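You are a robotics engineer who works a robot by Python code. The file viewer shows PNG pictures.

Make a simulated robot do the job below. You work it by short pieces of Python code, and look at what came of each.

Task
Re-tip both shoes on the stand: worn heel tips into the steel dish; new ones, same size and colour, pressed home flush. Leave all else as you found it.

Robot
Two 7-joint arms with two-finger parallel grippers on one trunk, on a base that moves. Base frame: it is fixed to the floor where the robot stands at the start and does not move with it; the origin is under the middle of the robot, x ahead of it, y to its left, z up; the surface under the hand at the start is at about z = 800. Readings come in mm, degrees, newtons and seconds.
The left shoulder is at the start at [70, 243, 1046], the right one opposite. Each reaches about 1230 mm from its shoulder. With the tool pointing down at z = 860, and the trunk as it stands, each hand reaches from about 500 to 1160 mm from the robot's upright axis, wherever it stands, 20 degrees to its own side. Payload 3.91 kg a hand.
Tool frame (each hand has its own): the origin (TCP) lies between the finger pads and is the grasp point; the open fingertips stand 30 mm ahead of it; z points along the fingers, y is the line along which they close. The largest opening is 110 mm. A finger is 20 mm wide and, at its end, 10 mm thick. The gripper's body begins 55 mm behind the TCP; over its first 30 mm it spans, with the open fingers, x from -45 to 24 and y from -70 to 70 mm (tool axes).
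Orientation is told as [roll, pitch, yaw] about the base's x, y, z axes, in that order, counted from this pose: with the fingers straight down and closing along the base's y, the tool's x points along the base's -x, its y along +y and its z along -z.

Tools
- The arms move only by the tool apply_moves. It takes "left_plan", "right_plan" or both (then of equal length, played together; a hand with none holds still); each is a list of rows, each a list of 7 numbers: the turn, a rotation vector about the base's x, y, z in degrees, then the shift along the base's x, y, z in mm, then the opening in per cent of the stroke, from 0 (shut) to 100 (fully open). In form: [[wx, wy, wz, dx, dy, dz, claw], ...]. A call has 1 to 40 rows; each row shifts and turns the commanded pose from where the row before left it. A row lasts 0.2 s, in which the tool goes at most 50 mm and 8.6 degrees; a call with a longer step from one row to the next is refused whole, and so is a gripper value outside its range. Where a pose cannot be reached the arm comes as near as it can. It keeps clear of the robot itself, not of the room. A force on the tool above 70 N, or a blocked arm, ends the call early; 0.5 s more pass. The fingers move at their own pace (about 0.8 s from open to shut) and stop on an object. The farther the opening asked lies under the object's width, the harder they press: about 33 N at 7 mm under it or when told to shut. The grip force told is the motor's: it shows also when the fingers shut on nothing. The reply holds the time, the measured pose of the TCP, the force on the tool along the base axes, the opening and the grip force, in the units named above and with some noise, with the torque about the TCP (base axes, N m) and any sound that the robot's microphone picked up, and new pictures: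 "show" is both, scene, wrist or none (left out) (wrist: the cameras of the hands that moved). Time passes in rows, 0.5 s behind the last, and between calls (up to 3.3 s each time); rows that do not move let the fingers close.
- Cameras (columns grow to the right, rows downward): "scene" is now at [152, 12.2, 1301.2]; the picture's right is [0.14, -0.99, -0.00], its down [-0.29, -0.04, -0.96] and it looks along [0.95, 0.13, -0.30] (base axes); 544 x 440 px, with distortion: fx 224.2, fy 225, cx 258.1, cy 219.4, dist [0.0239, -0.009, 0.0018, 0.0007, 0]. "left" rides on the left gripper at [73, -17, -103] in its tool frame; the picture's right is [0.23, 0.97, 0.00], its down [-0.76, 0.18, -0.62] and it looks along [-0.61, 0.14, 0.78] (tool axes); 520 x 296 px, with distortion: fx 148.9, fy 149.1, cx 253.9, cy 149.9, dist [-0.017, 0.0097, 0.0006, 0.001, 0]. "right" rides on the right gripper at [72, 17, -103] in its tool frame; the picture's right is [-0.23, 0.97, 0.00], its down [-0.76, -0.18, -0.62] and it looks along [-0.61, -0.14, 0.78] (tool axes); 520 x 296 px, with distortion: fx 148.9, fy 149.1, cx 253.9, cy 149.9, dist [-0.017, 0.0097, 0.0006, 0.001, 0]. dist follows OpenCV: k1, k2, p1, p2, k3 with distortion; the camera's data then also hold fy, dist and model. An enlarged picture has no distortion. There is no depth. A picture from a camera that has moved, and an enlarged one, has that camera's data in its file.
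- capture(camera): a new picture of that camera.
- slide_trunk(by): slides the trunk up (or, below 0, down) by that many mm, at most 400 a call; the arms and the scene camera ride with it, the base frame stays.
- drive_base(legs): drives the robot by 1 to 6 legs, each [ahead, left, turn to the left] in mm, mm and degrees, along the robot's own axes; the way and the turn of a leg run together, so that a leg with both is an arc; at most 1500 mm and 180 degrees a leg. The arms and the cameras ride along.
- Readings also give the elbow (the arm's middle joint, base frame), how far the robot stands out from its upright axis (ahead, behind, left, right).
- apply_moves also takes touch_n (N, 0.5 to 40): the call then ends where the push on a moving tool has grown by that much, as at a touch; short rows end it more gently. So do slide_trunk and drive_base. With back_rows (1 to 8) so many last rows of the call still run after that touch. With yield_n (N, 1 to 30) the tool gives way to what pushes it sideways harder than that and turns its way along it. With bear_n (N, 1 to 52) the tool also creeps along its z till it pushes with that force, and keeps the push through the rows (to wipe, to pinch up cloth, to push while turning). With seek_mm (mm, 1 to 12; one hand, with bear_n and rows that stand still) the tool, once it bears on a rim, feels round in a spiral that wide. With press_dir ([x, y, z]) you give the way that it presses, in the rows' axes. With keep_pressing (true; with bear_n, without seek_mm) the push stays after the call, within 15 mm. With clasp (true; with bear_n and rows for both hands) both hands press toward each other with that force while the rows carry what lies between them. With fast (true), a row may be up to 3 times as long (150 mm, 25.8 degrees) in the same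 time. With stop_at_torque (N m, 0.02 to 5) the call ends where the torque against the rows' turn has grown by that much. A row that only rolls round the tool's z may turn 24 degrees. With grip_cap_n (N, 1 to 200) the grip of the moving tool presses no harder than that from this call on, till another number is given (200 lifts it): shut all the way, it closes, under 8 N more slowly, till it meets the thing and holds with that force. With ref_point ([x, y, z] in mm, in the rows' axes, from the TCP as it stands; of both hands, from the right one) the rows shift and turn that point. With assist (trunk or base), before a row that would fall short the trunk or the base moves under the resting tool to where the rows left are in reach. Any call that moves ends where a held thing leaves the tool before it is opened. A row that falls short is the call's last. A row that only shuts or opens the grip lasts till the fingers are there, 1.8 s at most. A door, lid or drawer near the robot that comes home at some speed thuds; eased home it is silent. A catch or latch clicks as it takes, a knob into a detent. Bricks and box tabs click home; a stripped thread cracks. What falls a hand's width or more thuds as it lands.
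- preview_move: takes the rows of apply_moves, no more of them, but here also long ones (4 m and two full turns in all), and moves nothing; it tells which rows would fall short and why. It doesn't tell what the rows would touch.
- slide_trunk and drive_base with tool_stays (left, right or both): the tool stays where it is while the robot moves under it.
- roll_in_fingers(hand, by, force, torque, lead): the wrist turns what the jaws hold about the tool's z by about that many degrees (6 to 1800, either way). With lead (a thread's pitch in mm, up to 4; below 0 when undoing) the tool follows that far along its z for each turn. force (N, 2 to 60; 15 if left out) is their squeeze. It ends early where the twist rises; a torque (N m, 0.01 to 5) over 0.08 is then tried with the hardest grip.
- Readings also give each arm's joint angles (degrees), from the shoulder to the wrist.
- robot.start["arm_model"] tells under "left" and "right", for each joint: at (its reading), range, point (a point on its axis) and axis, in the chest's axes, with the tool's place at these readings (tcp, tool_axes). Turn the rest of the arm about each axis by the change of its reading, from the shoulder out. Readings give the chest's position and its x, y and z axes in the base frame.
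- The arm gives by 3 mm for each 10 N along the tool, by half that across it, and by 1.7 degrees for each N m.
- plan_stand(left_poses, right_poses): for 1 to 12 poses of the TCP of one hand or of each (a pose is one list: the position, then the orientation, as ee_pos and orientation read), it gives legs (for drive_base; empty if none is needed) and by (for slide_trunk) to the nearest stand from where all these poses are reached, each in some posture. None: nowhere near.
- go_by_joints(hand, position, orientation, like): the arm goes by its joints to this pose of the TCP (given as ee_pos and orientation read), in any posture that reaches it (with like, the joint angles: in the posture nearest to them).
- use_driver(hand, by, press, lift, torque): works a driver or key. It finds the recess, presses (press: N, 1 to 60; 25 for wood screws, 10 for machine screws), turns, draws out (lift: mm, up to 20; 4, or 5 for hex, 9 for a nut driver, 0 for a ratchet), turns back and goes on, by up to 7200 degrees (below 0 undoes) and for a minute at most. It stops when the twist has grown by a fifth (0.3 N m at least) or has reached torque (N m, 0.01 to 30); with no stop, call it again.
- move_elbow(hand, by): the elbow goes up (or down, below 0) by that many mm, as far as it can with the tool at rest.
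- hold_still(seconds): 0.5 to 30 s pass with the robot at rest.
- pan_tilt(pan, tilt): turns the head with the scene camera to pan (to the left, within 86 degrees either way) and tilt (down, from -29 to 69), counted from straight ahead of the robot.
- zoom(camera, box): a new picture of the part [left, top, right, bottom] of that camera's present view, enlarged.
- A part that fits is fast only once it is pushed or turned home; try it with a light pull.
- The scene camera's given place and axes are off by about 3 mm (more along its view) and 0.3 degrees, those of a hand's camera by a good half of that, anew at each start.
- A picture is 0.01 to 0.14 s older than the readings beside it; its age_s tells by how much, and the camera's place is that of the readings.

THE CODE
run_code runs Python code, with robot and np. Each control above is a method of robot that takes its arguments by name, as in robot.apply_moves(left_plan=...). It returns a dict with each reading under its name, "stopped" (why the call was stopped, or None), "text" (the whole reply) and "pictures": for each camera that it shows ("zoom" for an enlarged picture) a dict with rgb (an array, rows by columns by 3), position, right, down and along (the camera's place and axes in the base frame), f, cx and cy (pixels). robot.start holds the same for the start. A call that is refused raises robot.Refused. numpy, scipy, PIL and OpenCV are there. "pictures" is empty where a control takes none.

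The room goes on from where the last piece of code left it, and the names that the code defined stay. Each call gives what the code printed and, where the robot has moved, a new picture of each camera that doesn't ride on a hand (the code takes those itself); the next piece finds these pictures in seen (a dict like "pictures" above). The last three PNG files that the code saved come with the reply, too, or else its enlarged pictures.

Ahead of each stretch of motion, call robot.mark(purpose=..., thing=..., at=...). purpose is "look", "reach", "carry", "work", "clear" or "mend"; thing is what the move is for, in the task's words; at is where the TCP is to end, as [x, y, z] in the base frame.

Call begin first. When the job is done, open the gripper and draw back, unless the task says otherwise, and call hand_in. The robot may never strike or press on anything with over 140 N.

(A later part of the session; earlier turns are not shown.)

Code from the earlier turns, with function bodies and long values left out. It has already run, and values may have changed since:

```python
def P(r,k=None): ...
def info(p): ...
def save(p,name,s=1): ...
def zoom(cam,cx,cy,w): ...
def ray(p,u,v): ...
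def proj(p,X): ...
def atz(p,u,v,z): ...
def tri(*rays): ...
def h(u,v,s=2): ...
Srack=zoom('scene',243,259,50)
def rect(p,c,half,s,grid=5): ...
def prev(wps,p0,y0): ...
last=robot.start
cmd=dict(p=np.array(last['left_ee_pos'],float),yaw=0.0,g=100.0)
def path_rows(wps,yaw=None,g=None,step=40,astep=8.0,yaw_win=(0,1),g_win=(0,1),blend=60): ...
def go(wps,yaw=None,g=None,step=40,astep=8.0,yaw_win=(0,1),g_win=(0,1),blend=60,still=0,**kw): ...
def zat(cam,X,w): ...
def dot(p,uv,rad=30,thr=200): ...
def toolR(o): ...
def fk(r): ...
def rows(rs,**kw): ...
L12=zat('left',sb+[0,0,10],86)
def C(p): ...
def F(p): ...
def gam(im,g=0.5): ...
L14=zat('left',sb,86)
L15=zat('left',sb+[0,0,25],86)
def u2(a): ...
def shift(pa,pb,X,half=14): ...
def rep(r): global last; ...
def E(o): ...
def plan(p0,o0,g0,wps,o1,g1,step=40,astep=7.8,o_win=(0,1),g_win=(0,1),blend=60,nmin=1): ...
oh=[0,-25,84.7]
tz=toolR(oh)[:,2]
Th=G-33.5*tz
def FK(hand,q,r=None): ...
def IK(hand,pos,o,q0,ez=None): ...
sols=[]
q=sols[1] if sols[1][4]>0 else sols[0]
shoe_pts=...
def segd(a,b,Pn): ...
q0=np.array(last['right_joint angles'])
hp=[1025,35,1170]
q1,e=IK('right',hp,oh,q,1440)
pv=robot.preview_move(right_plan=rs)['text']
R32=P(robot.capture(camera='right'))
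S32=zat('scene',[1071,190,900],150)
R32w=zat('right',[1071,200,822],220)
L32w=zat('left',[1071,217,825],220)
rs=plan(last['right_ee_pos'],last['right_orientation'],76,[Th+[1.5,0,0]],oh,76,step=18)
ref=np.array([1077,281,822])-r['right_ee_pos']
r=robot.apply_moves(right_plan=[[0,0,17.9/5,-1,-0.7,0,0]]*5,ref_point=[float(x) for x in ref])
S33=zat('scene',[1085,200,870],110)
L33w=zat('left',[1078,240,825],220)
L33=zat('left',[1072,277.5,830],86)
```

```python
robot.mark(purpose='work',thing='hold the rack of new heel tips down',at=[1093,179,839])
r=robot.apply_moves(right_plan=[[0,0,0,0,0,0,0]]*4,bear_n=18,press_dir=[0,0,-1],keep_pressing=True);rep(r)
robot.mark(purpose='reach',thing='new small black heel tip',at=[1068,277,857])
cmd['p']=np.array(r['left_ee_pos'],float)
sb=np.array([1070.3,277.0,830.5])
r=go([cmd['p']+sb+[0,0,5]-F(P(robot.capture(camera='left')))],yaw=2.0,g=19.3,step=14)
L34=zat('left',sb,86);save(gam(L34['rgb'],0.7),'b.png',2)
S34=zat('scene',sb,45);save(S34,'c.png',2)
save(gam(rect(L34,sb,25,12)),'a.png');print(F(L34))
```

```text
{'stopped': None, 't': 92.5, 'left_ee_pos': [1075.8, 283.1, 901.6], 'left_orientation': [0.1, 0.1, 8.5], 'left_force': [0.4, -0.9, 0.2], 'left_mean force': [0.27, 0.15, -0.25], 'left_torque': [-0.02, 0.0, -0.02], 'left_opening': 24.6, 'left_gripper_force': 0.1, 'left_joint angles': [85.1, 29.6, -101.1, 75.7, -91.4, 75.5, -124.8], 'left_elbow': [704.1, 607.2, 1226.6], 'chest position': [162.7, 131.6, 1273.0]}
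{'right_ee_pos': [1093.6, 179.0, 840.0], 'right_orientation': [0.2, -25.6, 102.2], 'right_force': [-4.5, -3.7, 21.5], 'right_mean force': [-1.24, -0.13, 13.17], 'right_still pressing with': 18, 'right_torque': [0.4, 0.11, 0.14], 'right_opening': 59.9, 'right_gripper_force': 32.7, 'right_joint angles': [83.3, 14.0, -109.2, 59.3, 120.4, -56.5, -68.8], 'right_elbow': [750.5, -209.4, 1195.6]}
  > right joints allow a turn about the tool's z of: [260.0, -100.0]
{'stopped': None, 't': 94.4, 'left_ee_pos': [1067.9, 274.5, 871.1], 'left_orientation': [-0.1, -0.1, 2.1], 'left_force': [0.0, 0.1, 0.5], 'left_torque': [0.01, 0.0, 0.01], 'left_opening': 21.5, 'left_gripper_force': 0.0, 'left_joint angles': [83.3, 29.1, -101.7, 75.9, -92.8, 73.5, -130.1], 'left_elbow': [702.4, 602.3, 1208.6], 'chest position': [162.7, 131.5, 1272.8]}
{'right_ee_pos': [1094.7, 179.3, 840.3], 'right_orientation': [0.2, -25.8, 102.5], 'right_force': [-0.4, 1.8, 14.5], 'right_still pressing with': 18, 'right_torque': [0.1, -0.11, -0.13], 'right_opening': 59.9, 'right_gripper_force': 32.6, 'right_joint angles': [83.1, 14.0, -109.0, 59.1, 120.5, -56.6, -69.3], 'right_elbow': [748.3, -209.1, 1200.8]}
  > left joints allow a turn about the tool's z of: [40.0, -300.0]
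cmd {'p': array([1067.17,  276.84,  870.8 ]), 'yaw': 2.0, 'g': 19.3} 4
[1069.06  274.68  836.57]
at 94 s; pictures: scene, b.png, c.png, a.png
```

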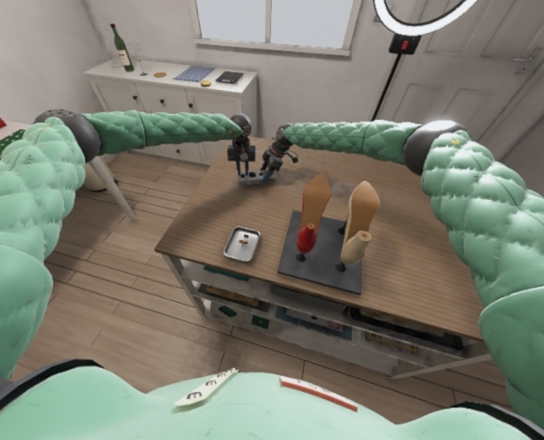

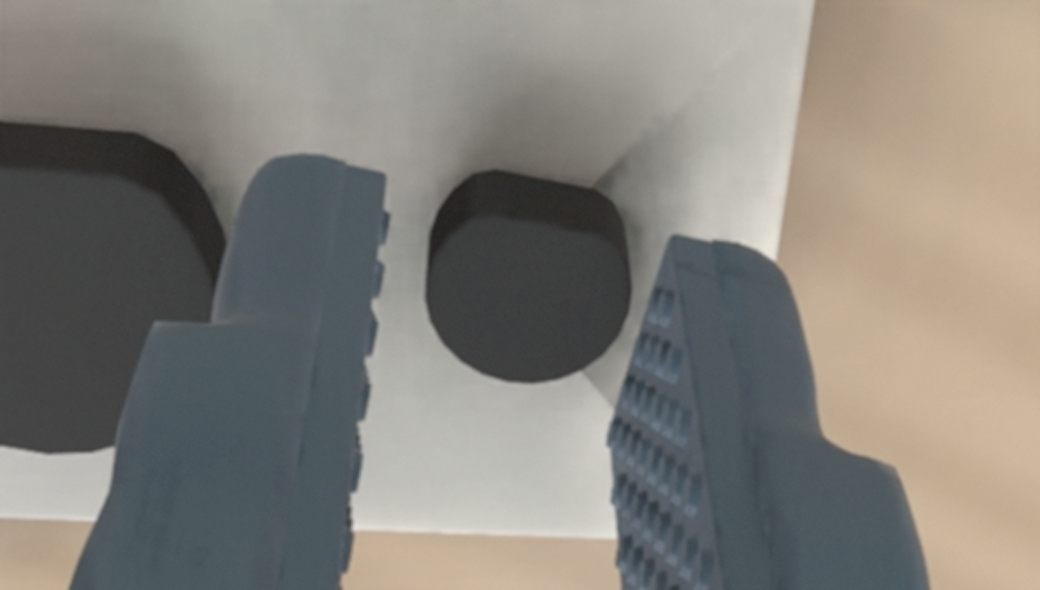

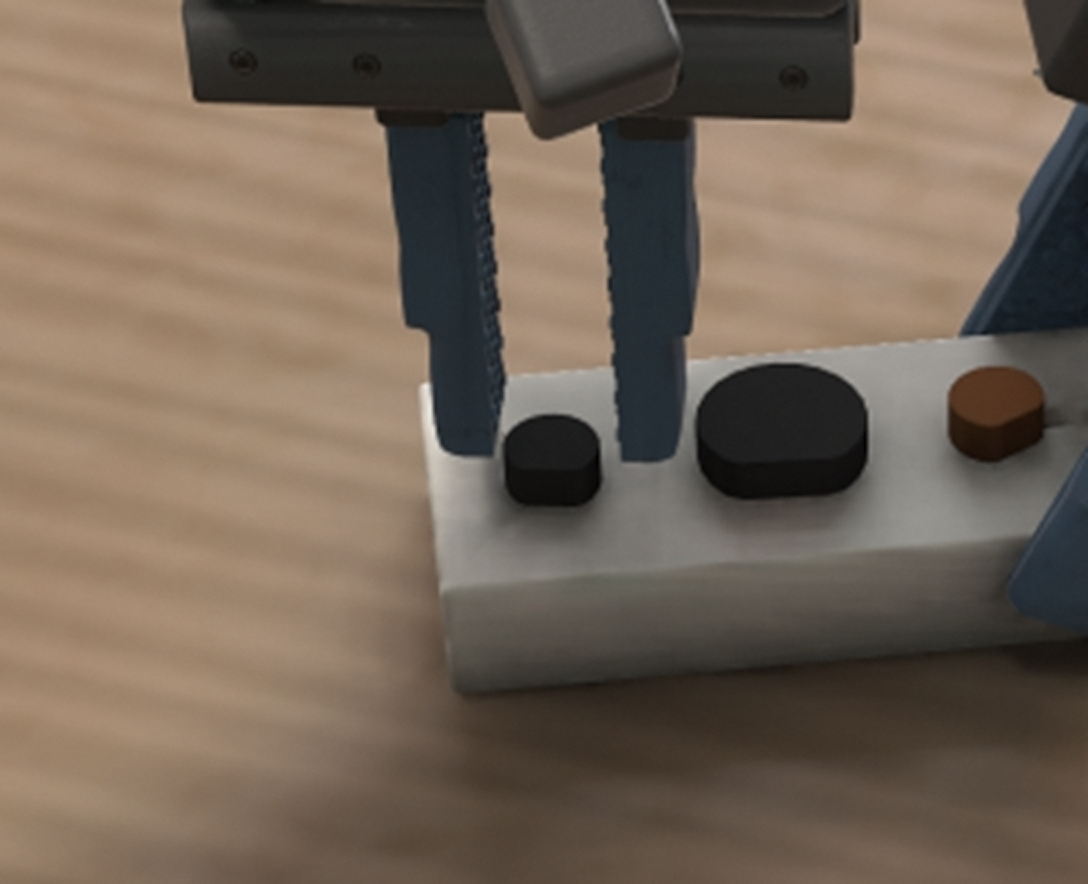

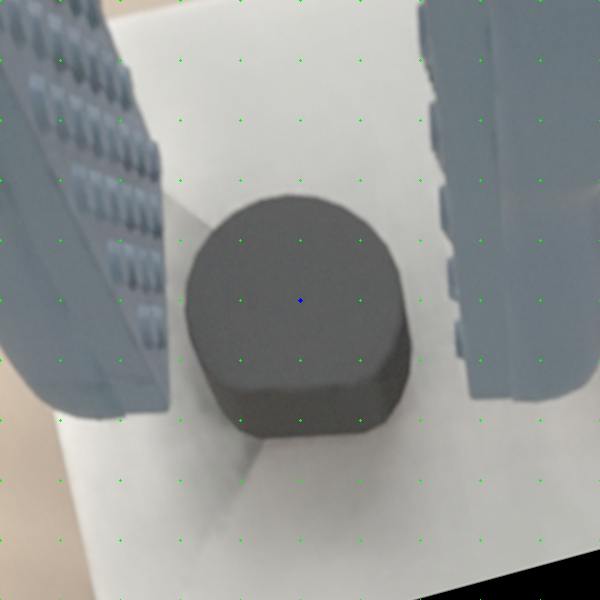

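```python
fa=tri(ray(S34,*h(493,456)),ray(L34,*h(671,235)));fb=tri(ray(S34,*h(622,461)),ray(L34,*h(386,174)))
m=(fa[0]+fb[0])/2+10.5*u2(2);t=tri(ray(S34,*h(551,443)),ray(L34,*h(527,292)));b=tri(ray(S34,*h(554,505)),ray(L34,*h(548,179)))
print(fa,fb,m,t,b)
sb=t[0];dl=np.r_[(sb-m)[:2],b[0][2]+1.0-m[2]];print(dl)
assert -15<dl[2]<-11
r=rows([[0,0,0,dl[0]*.7,dl[1]*.7,-1.5,19.3],[0,0,0,dl[0]*.3,dl[1]*.3,-2.5,19.3]]+[[0,0,0,0,0,(dl[2]+4)/3,19.3]]*3)
L35=zat('left',sb,86);save(gam(L35['rgb'],0.7),'b.png',2)
S35=zat('scene',sb,45);save(S35,'c.png',2)
save(gam(rect(L35,sb,25,12)),'a.png');print(F(L35))
```

```text
(array([1057.86,  285.32,  837.19]), [1.07, 1.07]) (array([1059.74,  261.73,  835.78]), [0.85, 0.85]) [1069.29  273.89  836.48] (array([1069.4 ,  276.35,  831.18]), [0.89, 0.89]) (array([1062.65,  275.92,  822.25]), [1.43, 1.43])
[  0.11   2.46 -13.24]
{'stopped': None, 't': 96.0, 'left_ee_pos': [1068.0, 277.4, 858.5], 'left_orientation': [-0.1, -0.1, 2.1], 'left_force': [-0.8, -0.1, 0.0], 'left_torque': [-0.01, -0.01, -0.03], 'left_opening': 21.5, 'left_gripper_force': 0.1, 'left_joint angles': [82.7, 28.8, -102.6, 75.0, -92.7, 72.3, -130.5], 'left_elbow': [706.1, 600.9, 1209.1], 'chest position': [163.3, 130.1, 1275.8]}
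{'right_ee_pos': [1095.1, 179.3, 840.0], 'right_orientation': [0.2, -25.8, 102.5], 'right_force': [-0.1, 1.5, 16.9], 'right_still pressing with': 18, 'right_torque': [-0.02, 0.44, -0.04], 'right_opening': 59.9, 'right_gripper_force': 33.1, 'right_joint angles': [82.9, 13.9, -108.9, 58.8, 120.5, -56.6, -69.5], 'right_elbow': [746.2, -207.7, 1196.9]}
  > left joints allow a turn about the tool's z of: [40.0, -300.0]
cmd {'p': array([1067.27,  279.31,  857.56]), 'yaw': np.float64(2.0), 'g': np.float64(19.3)}
[1072.25  276.07  824.8 ]
at 96 s; pictures: scene, b.png, c.png, a.png
```

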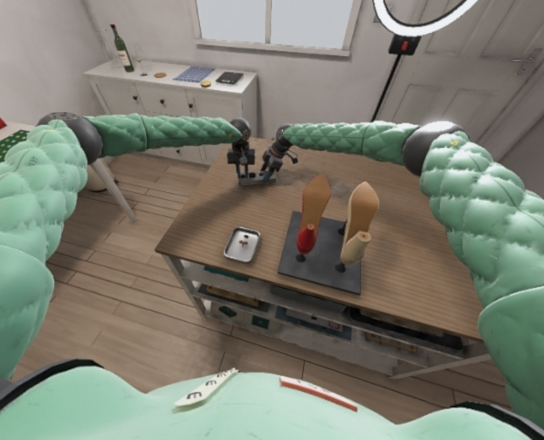

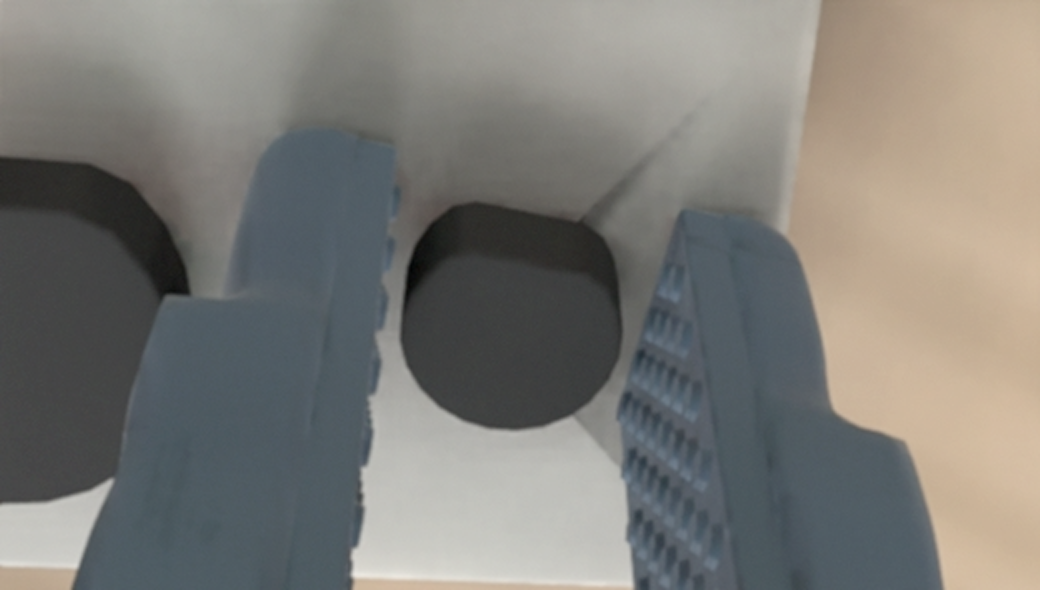

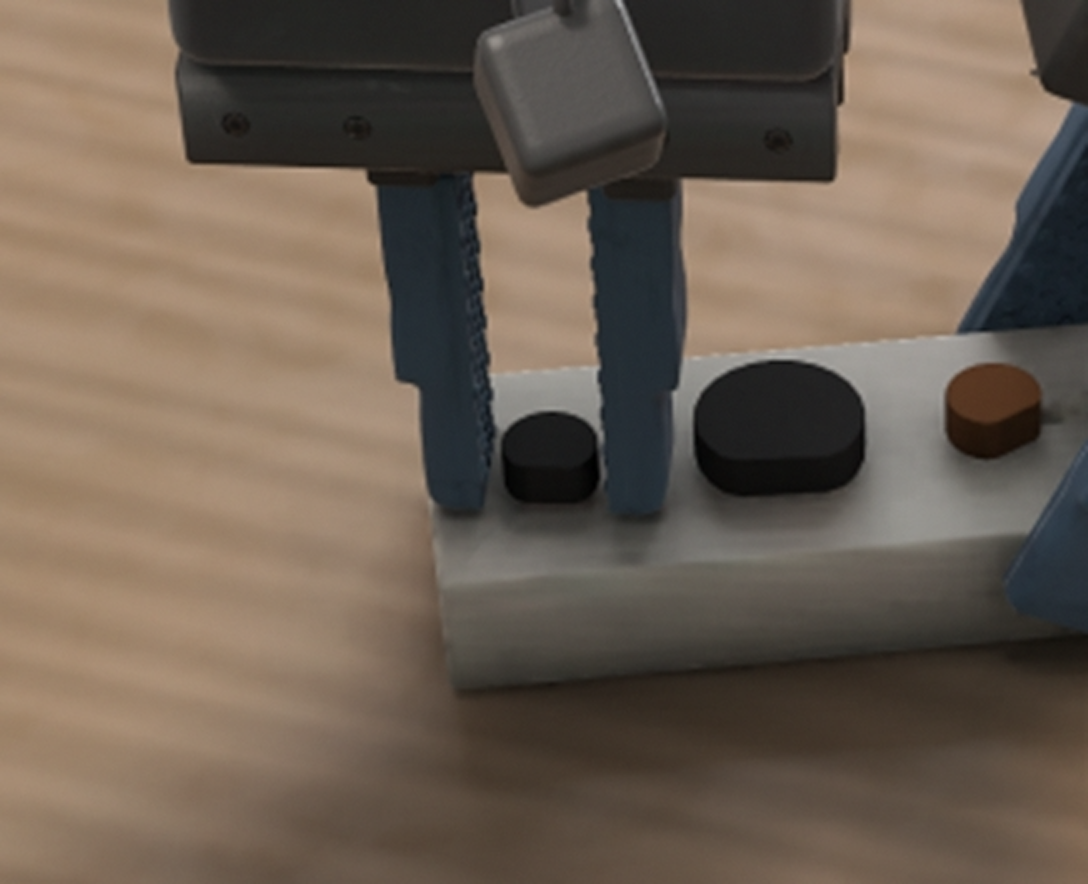

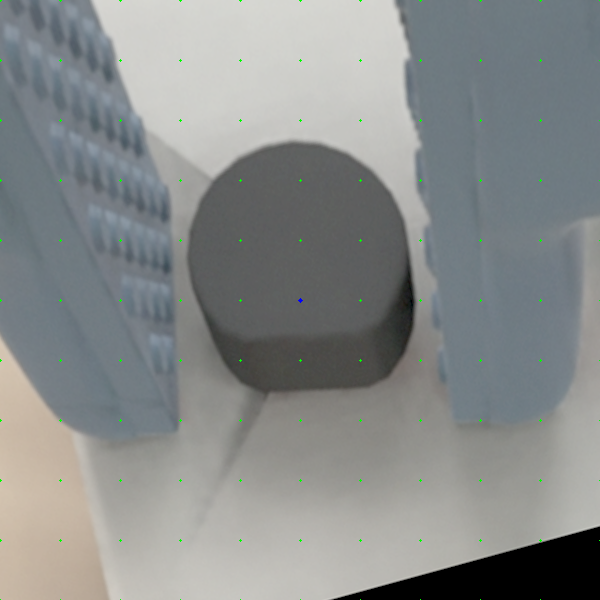

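```python
r=rows([[0,0,0,0,0,0,0]])
L36=zat('left',sb,86)
robot.mark(purpose='work',thing='draw the new small black heel tip out of the rack',at=[1068,277,892])
prof=(3,6,8,9,8) if r['left_opening']<16.8 else (14,14,6)
r=rows([[0,0,0,0,0,z,0] for z in prof])
p=P(robot.capture(camera='left'));L37=zat('left',F(p),86);save(gam(np.hstack([L36['rgb'],L37['rgb']]),0.7),'b.png')
S37=zat('scene',sb+[0,0,15],45);save(S37,'c.png',2)
```

```text
{'stopped': None, 't': 96.6, 'left_ee_pos': [1068.3, 277.5, 858.0], 'left_orientation': [-0.1, -0.2, 2.2], 'left_force': [-0.4, 0.8, 0.2], 'left_mean force': [0.02, 0.13, 0.34], 'left_torque': [0.09, 0.0, 0.19], 'left_opening': 17.3, 'left_gripper_force': 33.0, 'left_joint angles': [82.7, 28.8, -102.6, 75.0, -92.7, 72.2, -130.4], 'left_elbow': [706.1, 600.9, 1209.1], 'chest position': [163.6, 130.2, 1275.8]}
{'right_ee_pos': [1095.1, 179.3, 840.0], 'right_orientation': [0.2, -25.8, 102.4], 'right_force': [2.0, 3.7, 14.0], 'right_mean force': [-0.91, -0.26, 17.86], 'right_still pressing with': 18, 'right_torque': [0.21, -0.32, -0.12], 'right_opening': 59.9, 'right_gripper_force': 32.6, 'right_joint angles': [82.9, 13.9, -108.9, 58.9, 120.4, -56.5, -69.3], 'right_elbow': [747.9, -205.3, 1199.5]}
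  > left joints allow a turn about the tool's z of: [40.0, -300.0]
cmd {'p': array([1067.27,  279.31,  857.56]), 'yaw': np.float64(2.0), 'g': np.float64(0.0)}
{'stopped': 'stopped in row 3 (left hand): the held thing left the tool; the commanded pose is now the measured one', 't': 97.6, 'left_ee_pos': [1068.5, 276.7, 890.8], 'left_orientation': [0.2, -0.2, 2.1], 'left_force': [-0.4, -0.7, -0.5], 'left_torque': [0.01, -0.02, -0.03], 'left_opening': 0.1, 'left_gripper_force': 25.5, 'left_joint angles': [84.7, 29.5, -101.9, 76.7, -92.0, 74.5, -129.9], 'left_elbow': [706.2, 608.2, 1222.5], 'chest position': [164.3, 131.6, 1277.0]}
{'right_ee_pos': [1094.9, 177.1, 836.7], 'right_orientation': [0.0, -25.6, 102.5], 'right_force': [3.3, 0.5, 14.2], 'right_still pressing with': 18, 'right_torque': [0.1, 0.01, -0.08], 'right_opening': 59.9, 'right_gripper_force': 32.7, 'right_joint angles': [82.9, 14.0, -109.0, 59.0, 120.1, -56.4, -69.1], 'right_elbow': [747.9, -205.3, 1199.5]}
  > left joints allow a turn about the tool's z of: [40.0, -300.0]
  > stopped in row 3 (left hand): the held thing left the tool; the commanded pose is now the measured one
cmd {'p': array([1068.5,  276.7,  890.8]), 'yaw': np.float64(2.0), 'g': np.float64(0.0)}
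at 98 s; pictures: scene, b.png, c.png
```

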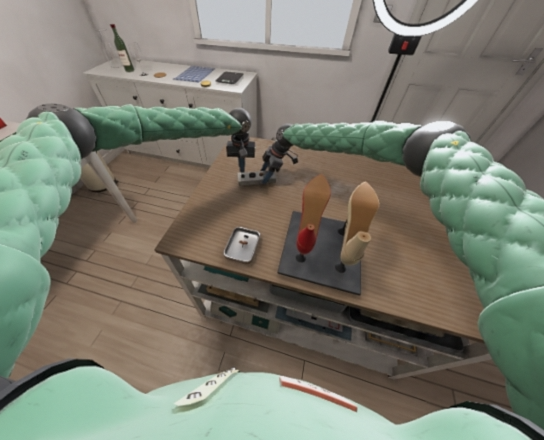

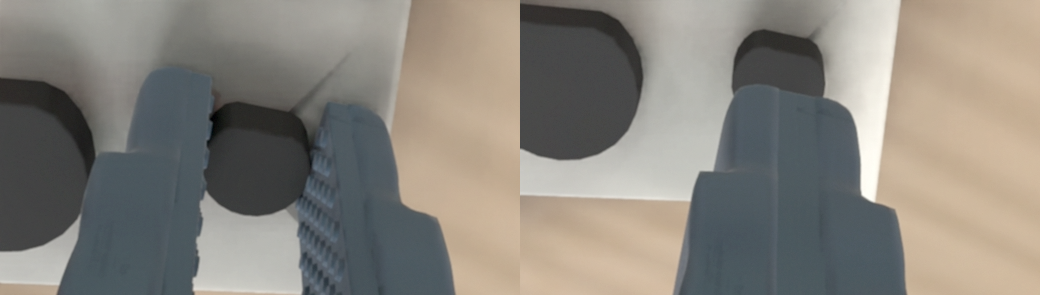

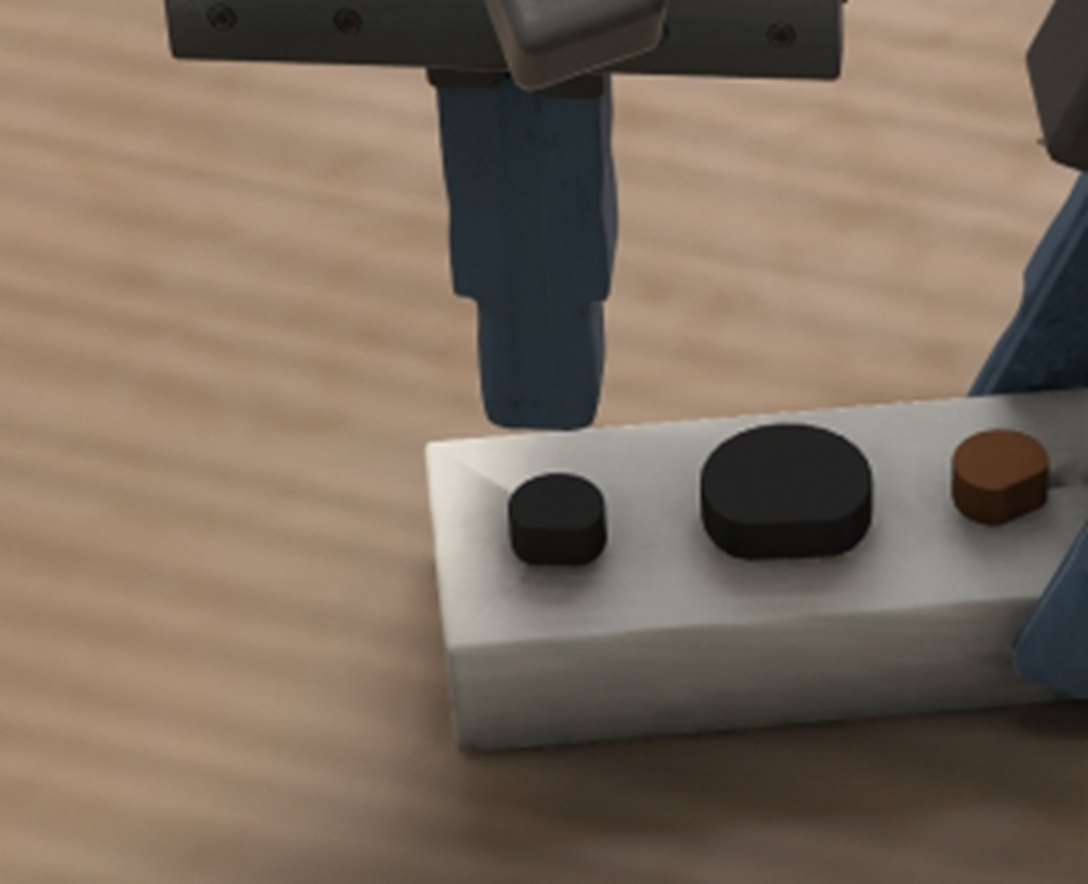

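```python
R38=zat('right',[1070,276,824],40);save(gam(R38['rgb'],0.7),'c.png',2)
R38b=zat('right',[1085,215,826],86);save(gam(R38b['rgb'],0.8),'b.png',2)
save(gam(np.vstack([np.hstack([rect(L12,[1072,278,822],40,7),rect(L14,[1072,278,822],40,7)]),np.hstack([rect(L15,[1077,283,822],40,7),rect(L33,[1070,277,822.3],40,7)])]),0.8),'a.png')
```

```text
at 98 s; pictures: c.png, b.png, a.png
```

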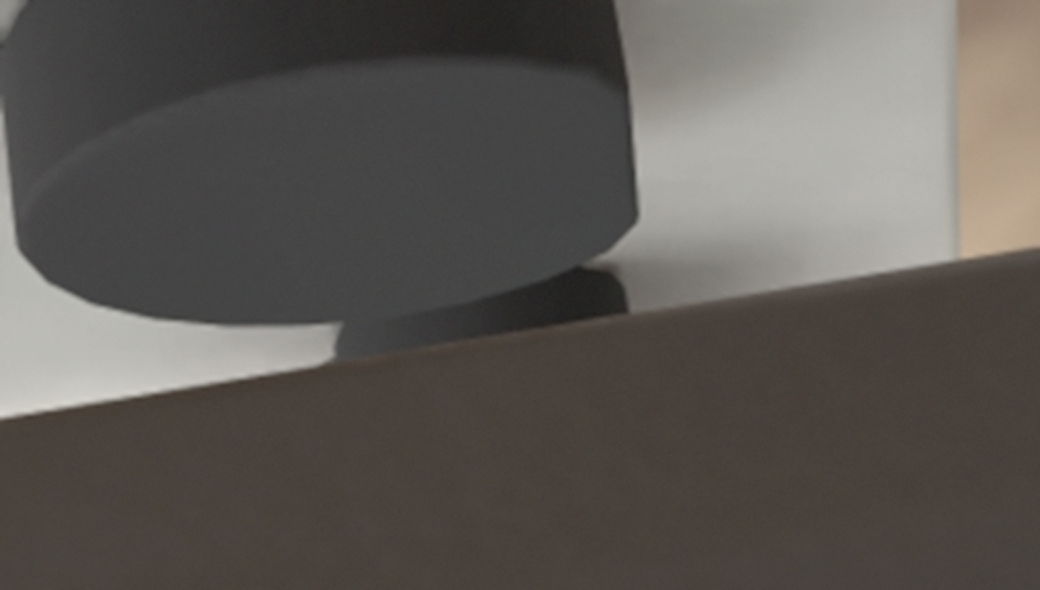

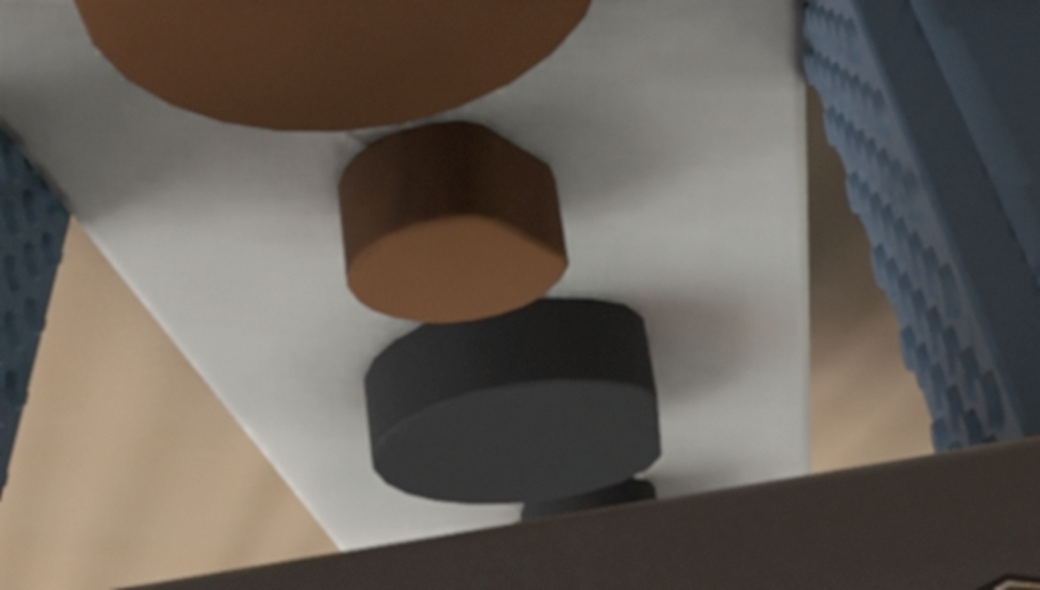

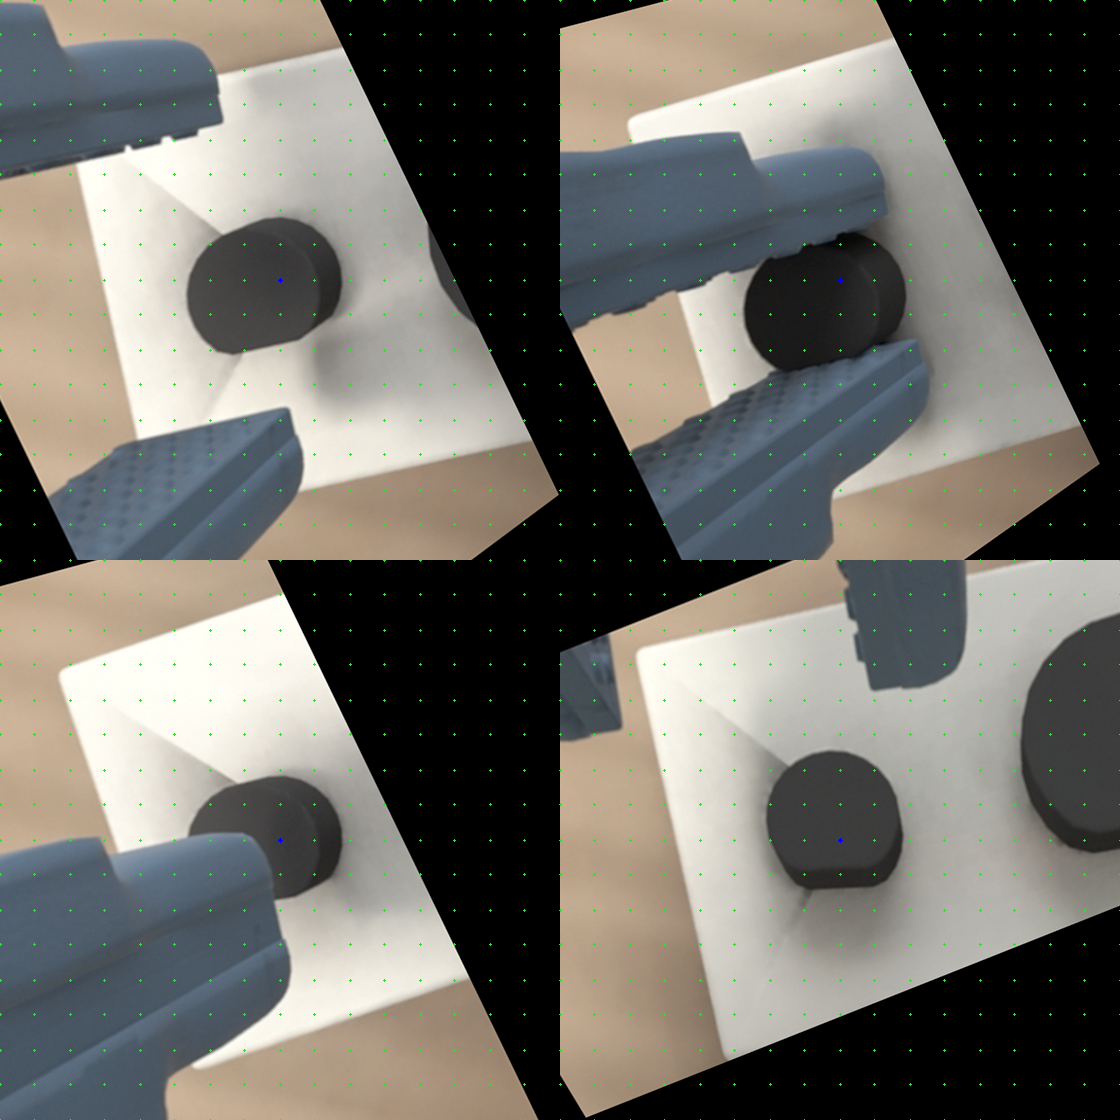

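```python
robot.mark(purpose='mend',thing='grip the new small black heel tip anew',at=[1068,277,857])
r=rows([[0,0,0,0,0,-7,20],[0,0,0,0,0,-8,20],[0,0,0,0,0,-7,20]])
L39=zat('left',sb,86);save(gam(L39['rgb'],0.7),'b.png',2)
S39=zat('scene',sb,45);save(S39,'c.png',2)
save(gam(rect(L39,sb,25,12)),'a.png');print(F(L39),sb)
```

```text
{'stopped': None, 't': 98.7, 'left_ee_pos': [1068.0, 276.3, 869.1], 'left_orientation': [0.1, -0.1, 2.1], 'left_force': [-0.3, -1.0, -0.3], 'left_torque': [0.03, 0.0, 0.01], 'left_opening': 22.1, 'left_gripper_force': 0.1, 'left_joint angles': [83.3, 29.0, -102.2, 75.5, -92.6, 73.4, -130.2], 'left_elbow': [703.6, 600.3, 1212.7], 'chest position': [163.8, 131.6, 1276.9]}
{'right_ee_pos': [1094.7, 177.2, 836.5], 'right_orientation': [0.0, -25.8, 102.4], 'right_force': [0.0, -0.5, 16.8], 'right_still pressing with': 18, 'right_torque': [0.48, -0.5, -0.22], 'right_opening': 59.9, 'right_gripper_force': 33.0, 'right_joint angles': [82.8, 14.0, -108.9, 58.8, 120.2, -56.5, -69.3], 'right_elbow': [745.9, -207.6, 1198.6]}
  > left joints allow a turn about the tool's z of: [40.0, -300.0]
cmd {'p': array([1068.5,  276.7,  868.8]), 'yaw': np.float64(2.0), 'g': np.float64(20.0)}
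[1071.45  275.78  835.66] [1069.4   276.35  831.18]
at 99 s; pictures: scene, b.png, c.png, a.png
```

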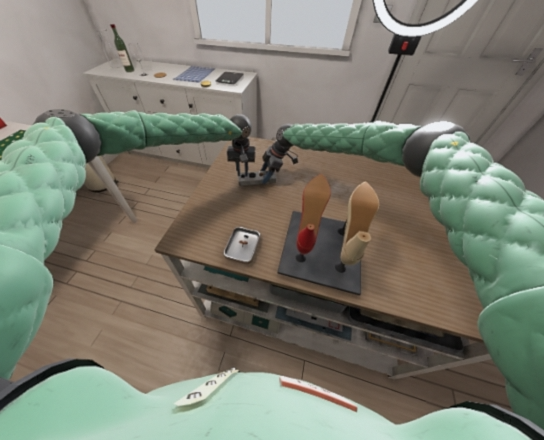

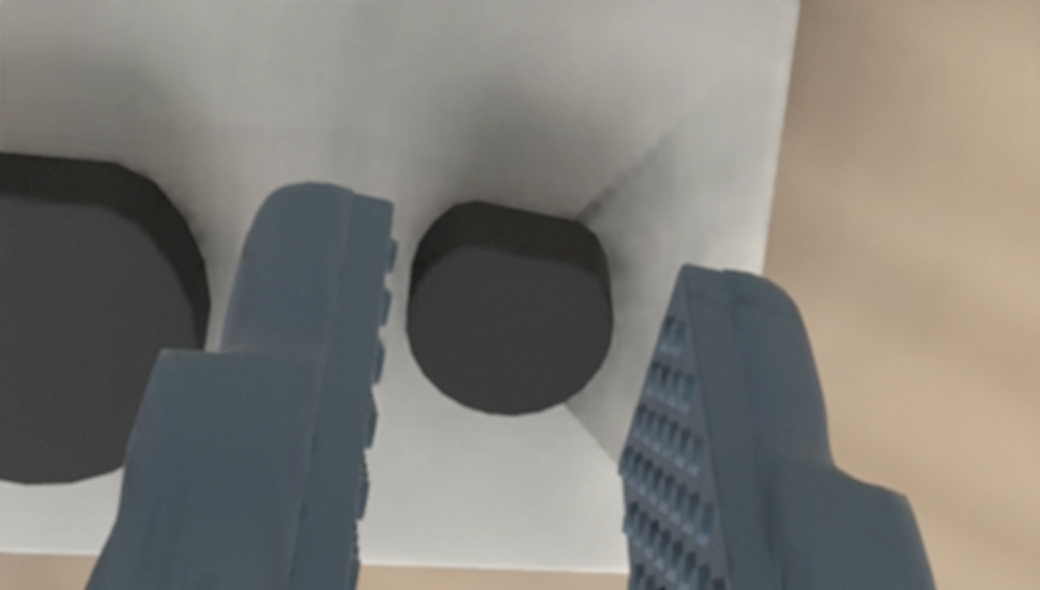

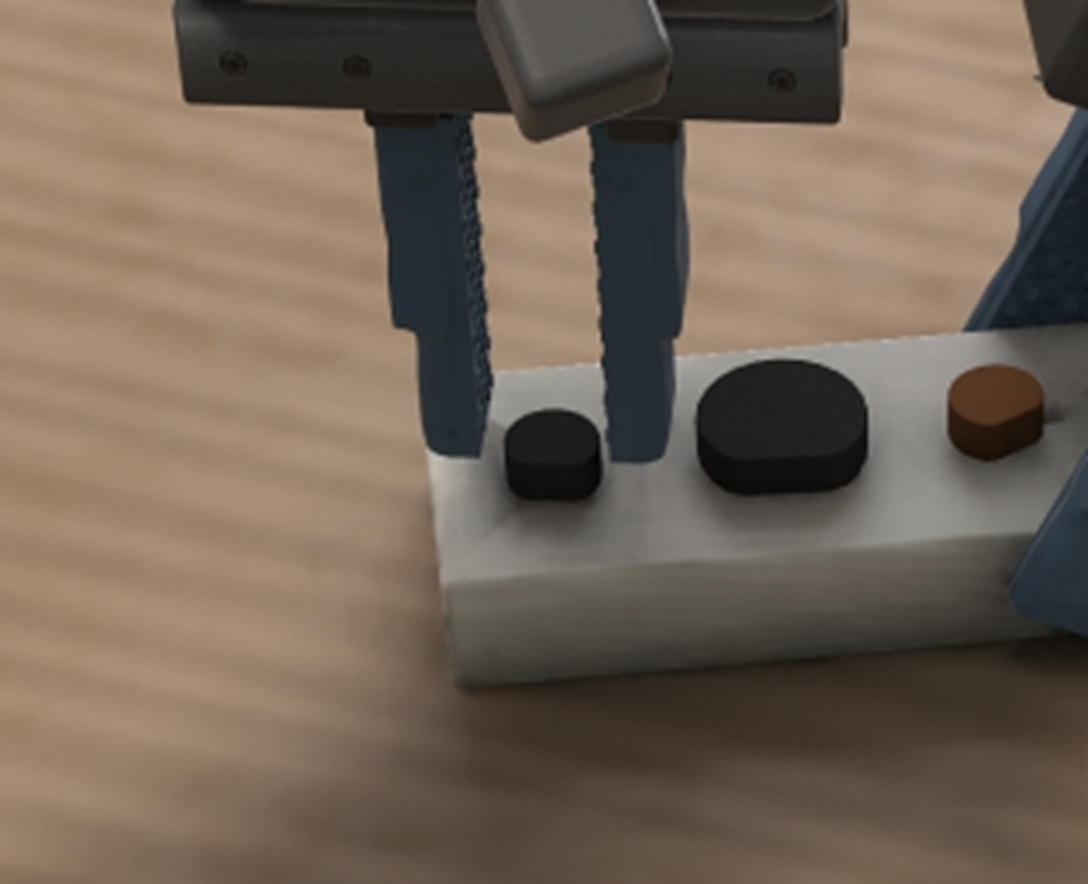

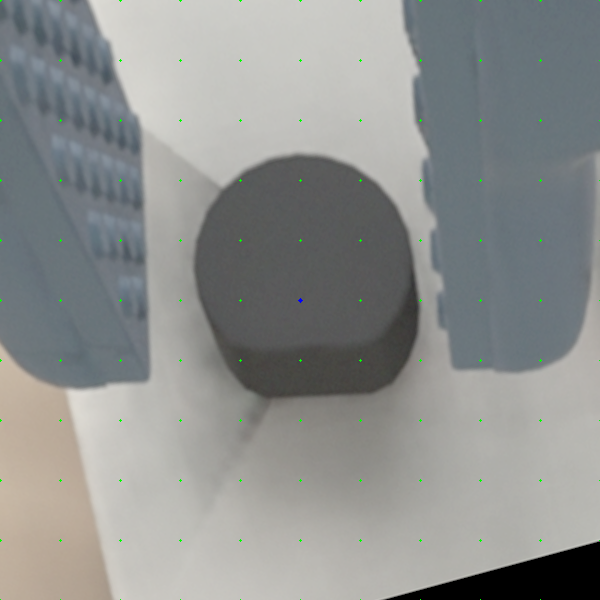

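```python
def brief(r):
    global last;last=r
    print(r['t'],r['stopped'],'L',r['left_ee_pos'],r['left_orientation'],r['left_force'],r.get('left_mean force'),r['left_torque'],r['left_opening'],r['left_gripper_force'],'| R',r['right_ee_pos'],r['right_force'],r.get('right_mean force'),r['right_torque'],r['right_opening'],[l for l in r['text'].split('\n') if 'heard' in l])
r=rows([[0,0,0,0.3,0.2,-3.8,20]]+[[0,0,0,0,0,-3.8,20]]*2)
ims=[zat('left',sb,86)]
r=rows([[0,0,0,0,0,0,0]]);ims.append(zat('left',sb,86))
for i in range(4):
    brief(robot.hold_still(seconds=0.5));ims.append(zat('left',sb,86))
save(gam(np.vstack([np.hstack([ims[2*i]['rgb'],ims[2*i+1]['rgb']]) for i in range(3)]),0.7),'b.png')
S40=zat('scene',sb,45);save(S40,'c.png',2)
```

```text
{'stopped': None, 't': 99.5, 'left_ee_pos': [1068.3, 276.9, 859.8], 'left_orientation': [0.2, -0.1, 2.1], 'left_force': [-0.6, 0.4, 0.4], 'left_torque': [-0.02, -0.02, -0.01], 'left_opening': 22.1, 'left_gripper_force': 0.0, 'left_joint angles': [82.6, 28.7, -102.3, 74.8, -92.9, 72.8, -130.5], 'left_elbow': [706.3, 599.9, 1203.9], 'chest position': [163.8, 131.6, 1276.9]}
{'right_ee_pos': [1094.7, 177.3, 836.3], 'right_orientation': [0.0, -25.8, 102.5], 'right_force': [1.6, 1.0, 16.0], 'right_still pressing with': 18, 'right_torque': [0.08, 0.04, -0.18], 'right_opening': 59.9, 'right_gripper_force': 32.6, 'right_joint angles': [82.8, 13.9, -108.8, 58.8, 120.3, -56.5, -69.4], 'right_elbow': [747.4, -207.4, 1197.2]}
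  > left joints allow a turn about the tool's z of: [40.0, -300.0]
cmd {'p': array([1068.8,  276.9,  857.4]), 'yaw': np.float64(2.0), 'g': np.float64(20.0)}
{'stopped': None, 't': 100.1, 'left_ee_pos': [1069.4, 276.8, 857.5], 'left_orientation': [0.2, 0.0, 2.2], 'left_force': [-0.3, 0.6, -0.3], 'left_mean force': [0.36, -0.27, -0.07], 'left_torque': [-0.04, 0.01, -0.06], 'left_opening': 17.4, 'left_gripper_force': 32.0, 'left_joint angles': [82.5, 28.7, -102.3, 74.8, -92.8, 72.7, -130.4], 'left_elbow': [706.3, 599.9, 1203.9], 'chest position': [164.0, 131.6, 1276.9]}
{'right_ee_pos': [1096.0, 177.8, 837.0], 'right_orientation': [0.1, -25.7, 102.5], 'right_force': [-0.4, -1.2, 17.6], 'right_mean force': [-0.08, -1.65, 17.0], 'right_still pressing with': 18, 'right_torque': [0.25, 0.03, 0.07], 'right_opening': 59.9, 'right_gripper_force': 32.6, 'right_joint angles': [82.8, 13.9, -108.9, 58.9, 120.2, -56.4, -69.2], 'right_elbow': [747.2, -208.1, 1195.5]}
  > left joints allow a turn about the tool's z of: [40.0, -300.0]
cmd {'p': array([1068.8,  276.9,  857.4]), 'yaw': np.float64(2.0), 'g': np.float64(0.0)}
100.6 None L [1069.3, 277.0, 857.2] [0.1, 0.1, 2.4] [0.2, -0.6, -1.3] [0.55, -0.51, 0.2] [-0.02, 0.03, 0.13] 17.4 33.8 | R [1095.8, 178.0, 836.9] [-0.8, -1.9, 21.0] [-0.5, -1.05, 17.82] [0.31, 0.38, 0.05] 59.9 []
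101.1 None L [1069.3, 277.1, 857.3] [0.1, 0.0, 2.3] [-0.1, 0.6, 0.8] [0.4, -0.74, -0.12] [0.05, 0.04, 0.15] 17.1 32.7 | R [1095.8, 178.1, 836.8] [0.3, -0.5, 15.6] [-0.52, -0.37, 16.58] [0.53, 0.19, 0.05] 59.9 []
101.6 None L [1069.2, 277.2, 857.4] [0.0, 0.1, 2.4] [0.6, -0.7, 0.8] [0.29, -0.39, 0.5] [-0.14, 0.01, 0.13] 17.1 33.4 | R [1095.8, 178.2, 836.8] [-2.1, -3.6, 20.8] [-2.22, 0.2, 18.13] [0.24, 0.61, 0.1] 59.9 []
102.2 None L [1069.3, 277.3, 857.2] [0.1, 0.1, 2.4] [0.2, 1.1, -1.2] [-0.04, 0.21, -0.26] [-0.03, -0.02, 0.16] 17.6 33.6 | R [1096.0, 178.3, 836.6] [-1.9, -3.1, 25.9] [-2.43, -0.12, 18.29] [0.17, 0.41, 0.02] 59.9 []
at 102 s; pictures: scene, b.png, c.png
```

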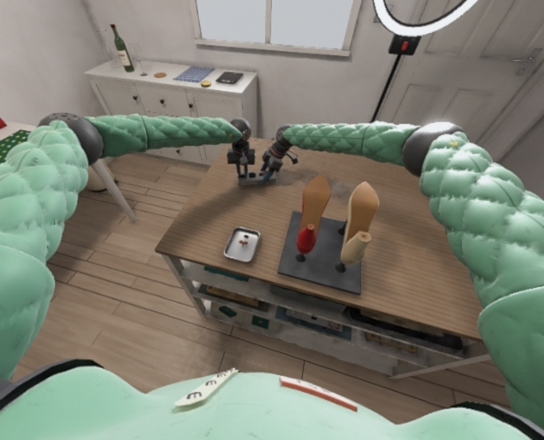

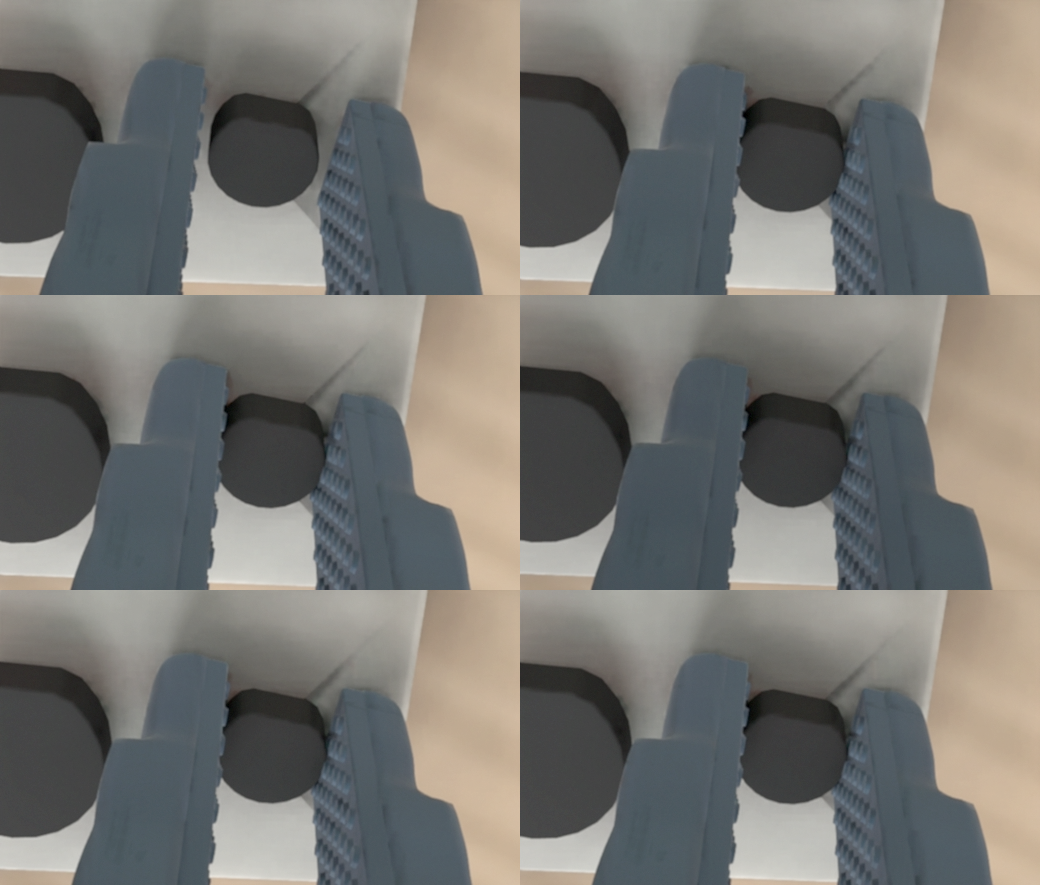

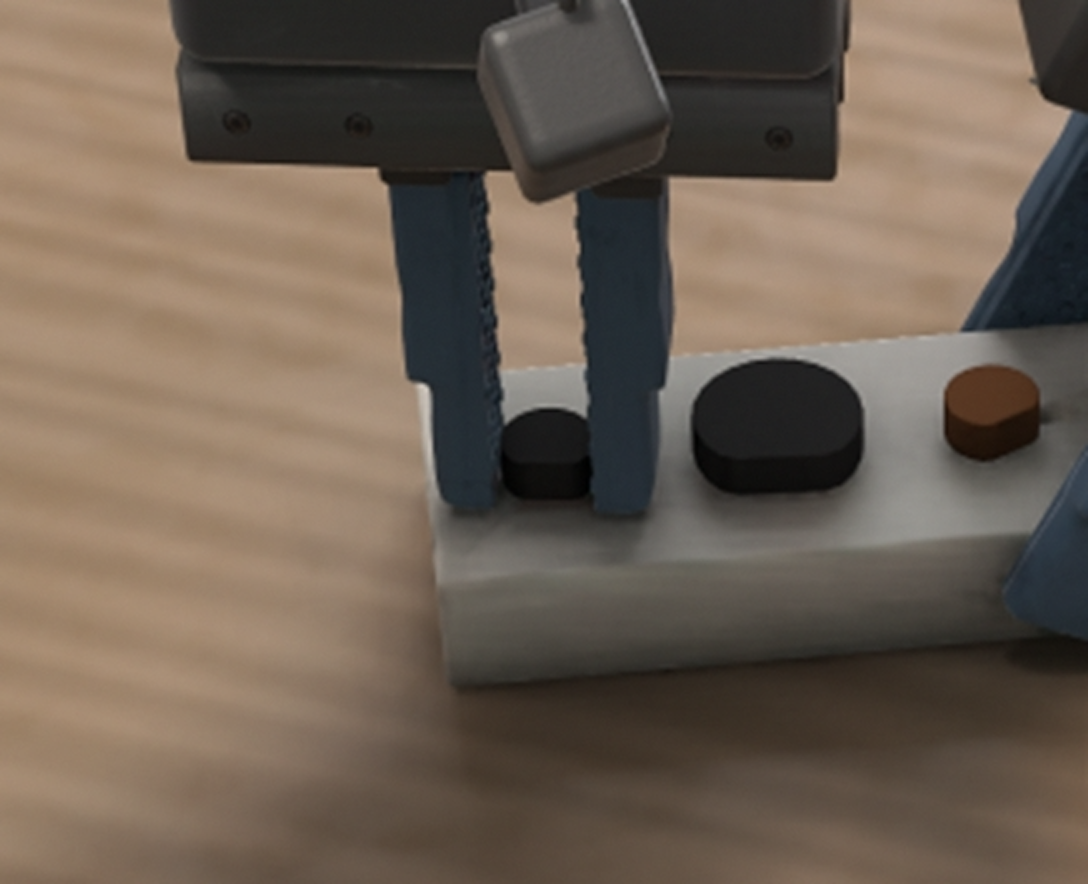

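```python
robot.mark(purpose='mend',thing='loosen the new small black heel tip in the rack by a gentle turn',at=[1069,277,857])
ims=[zat('left',sb,86)]
for i in range(3):
    r=robot.apply_moves(left_plan=[[0,0,7,0,0,0,0]]);brief(r);cmd['yaw']+=7;ims.append(zat('left',sb,86))
    if r['stopped']: break
save(gam(np.hstack([rect(p,sb,25,6) for p in ims]),0.6),'a.png')
S41=zat('scene',sb,45);save(S41,'c.png',2)
```

```text
102.8 None L [1069.1, 277.0, 857.3] [0.0, 0.1, 9.4] [-0.5, 4.9, 0.3] None [-0.08, -0.05, -0.08] 17.6 31.7 | R [1096.1, 178.1, 836.6] [-2.5, -3.4, 20.0] None [0.45, -0.07, 0.3] 59.9 []
103.4 None L [1069.0, 276.7, 857.1] [0.0, 0.2, 16.3] [0.0, 5.1, 0.6] None [-0.13, -0.09, -0.06] 17.6 32.4 | R [1095.1, 178.0, 836.5] [-1.0, -2.1, 20.3] None [0.6, -0.03, 0.29] 59.9 []
103.9 None L [1069.0, 276.6, 857.3] [-0.1, 0.1, 23.4] [-0.2, 3.7, -0.4] None [-0.12, -0.09, 0.08] 17.7 33.8 | R [1095.1, 178.1, 836.4] [-2.9, -5.3, 21.0] None [0.15, 0.24, 0.17] 59.8 []
at 104 s; pictures: scene, a.png, c.png
```

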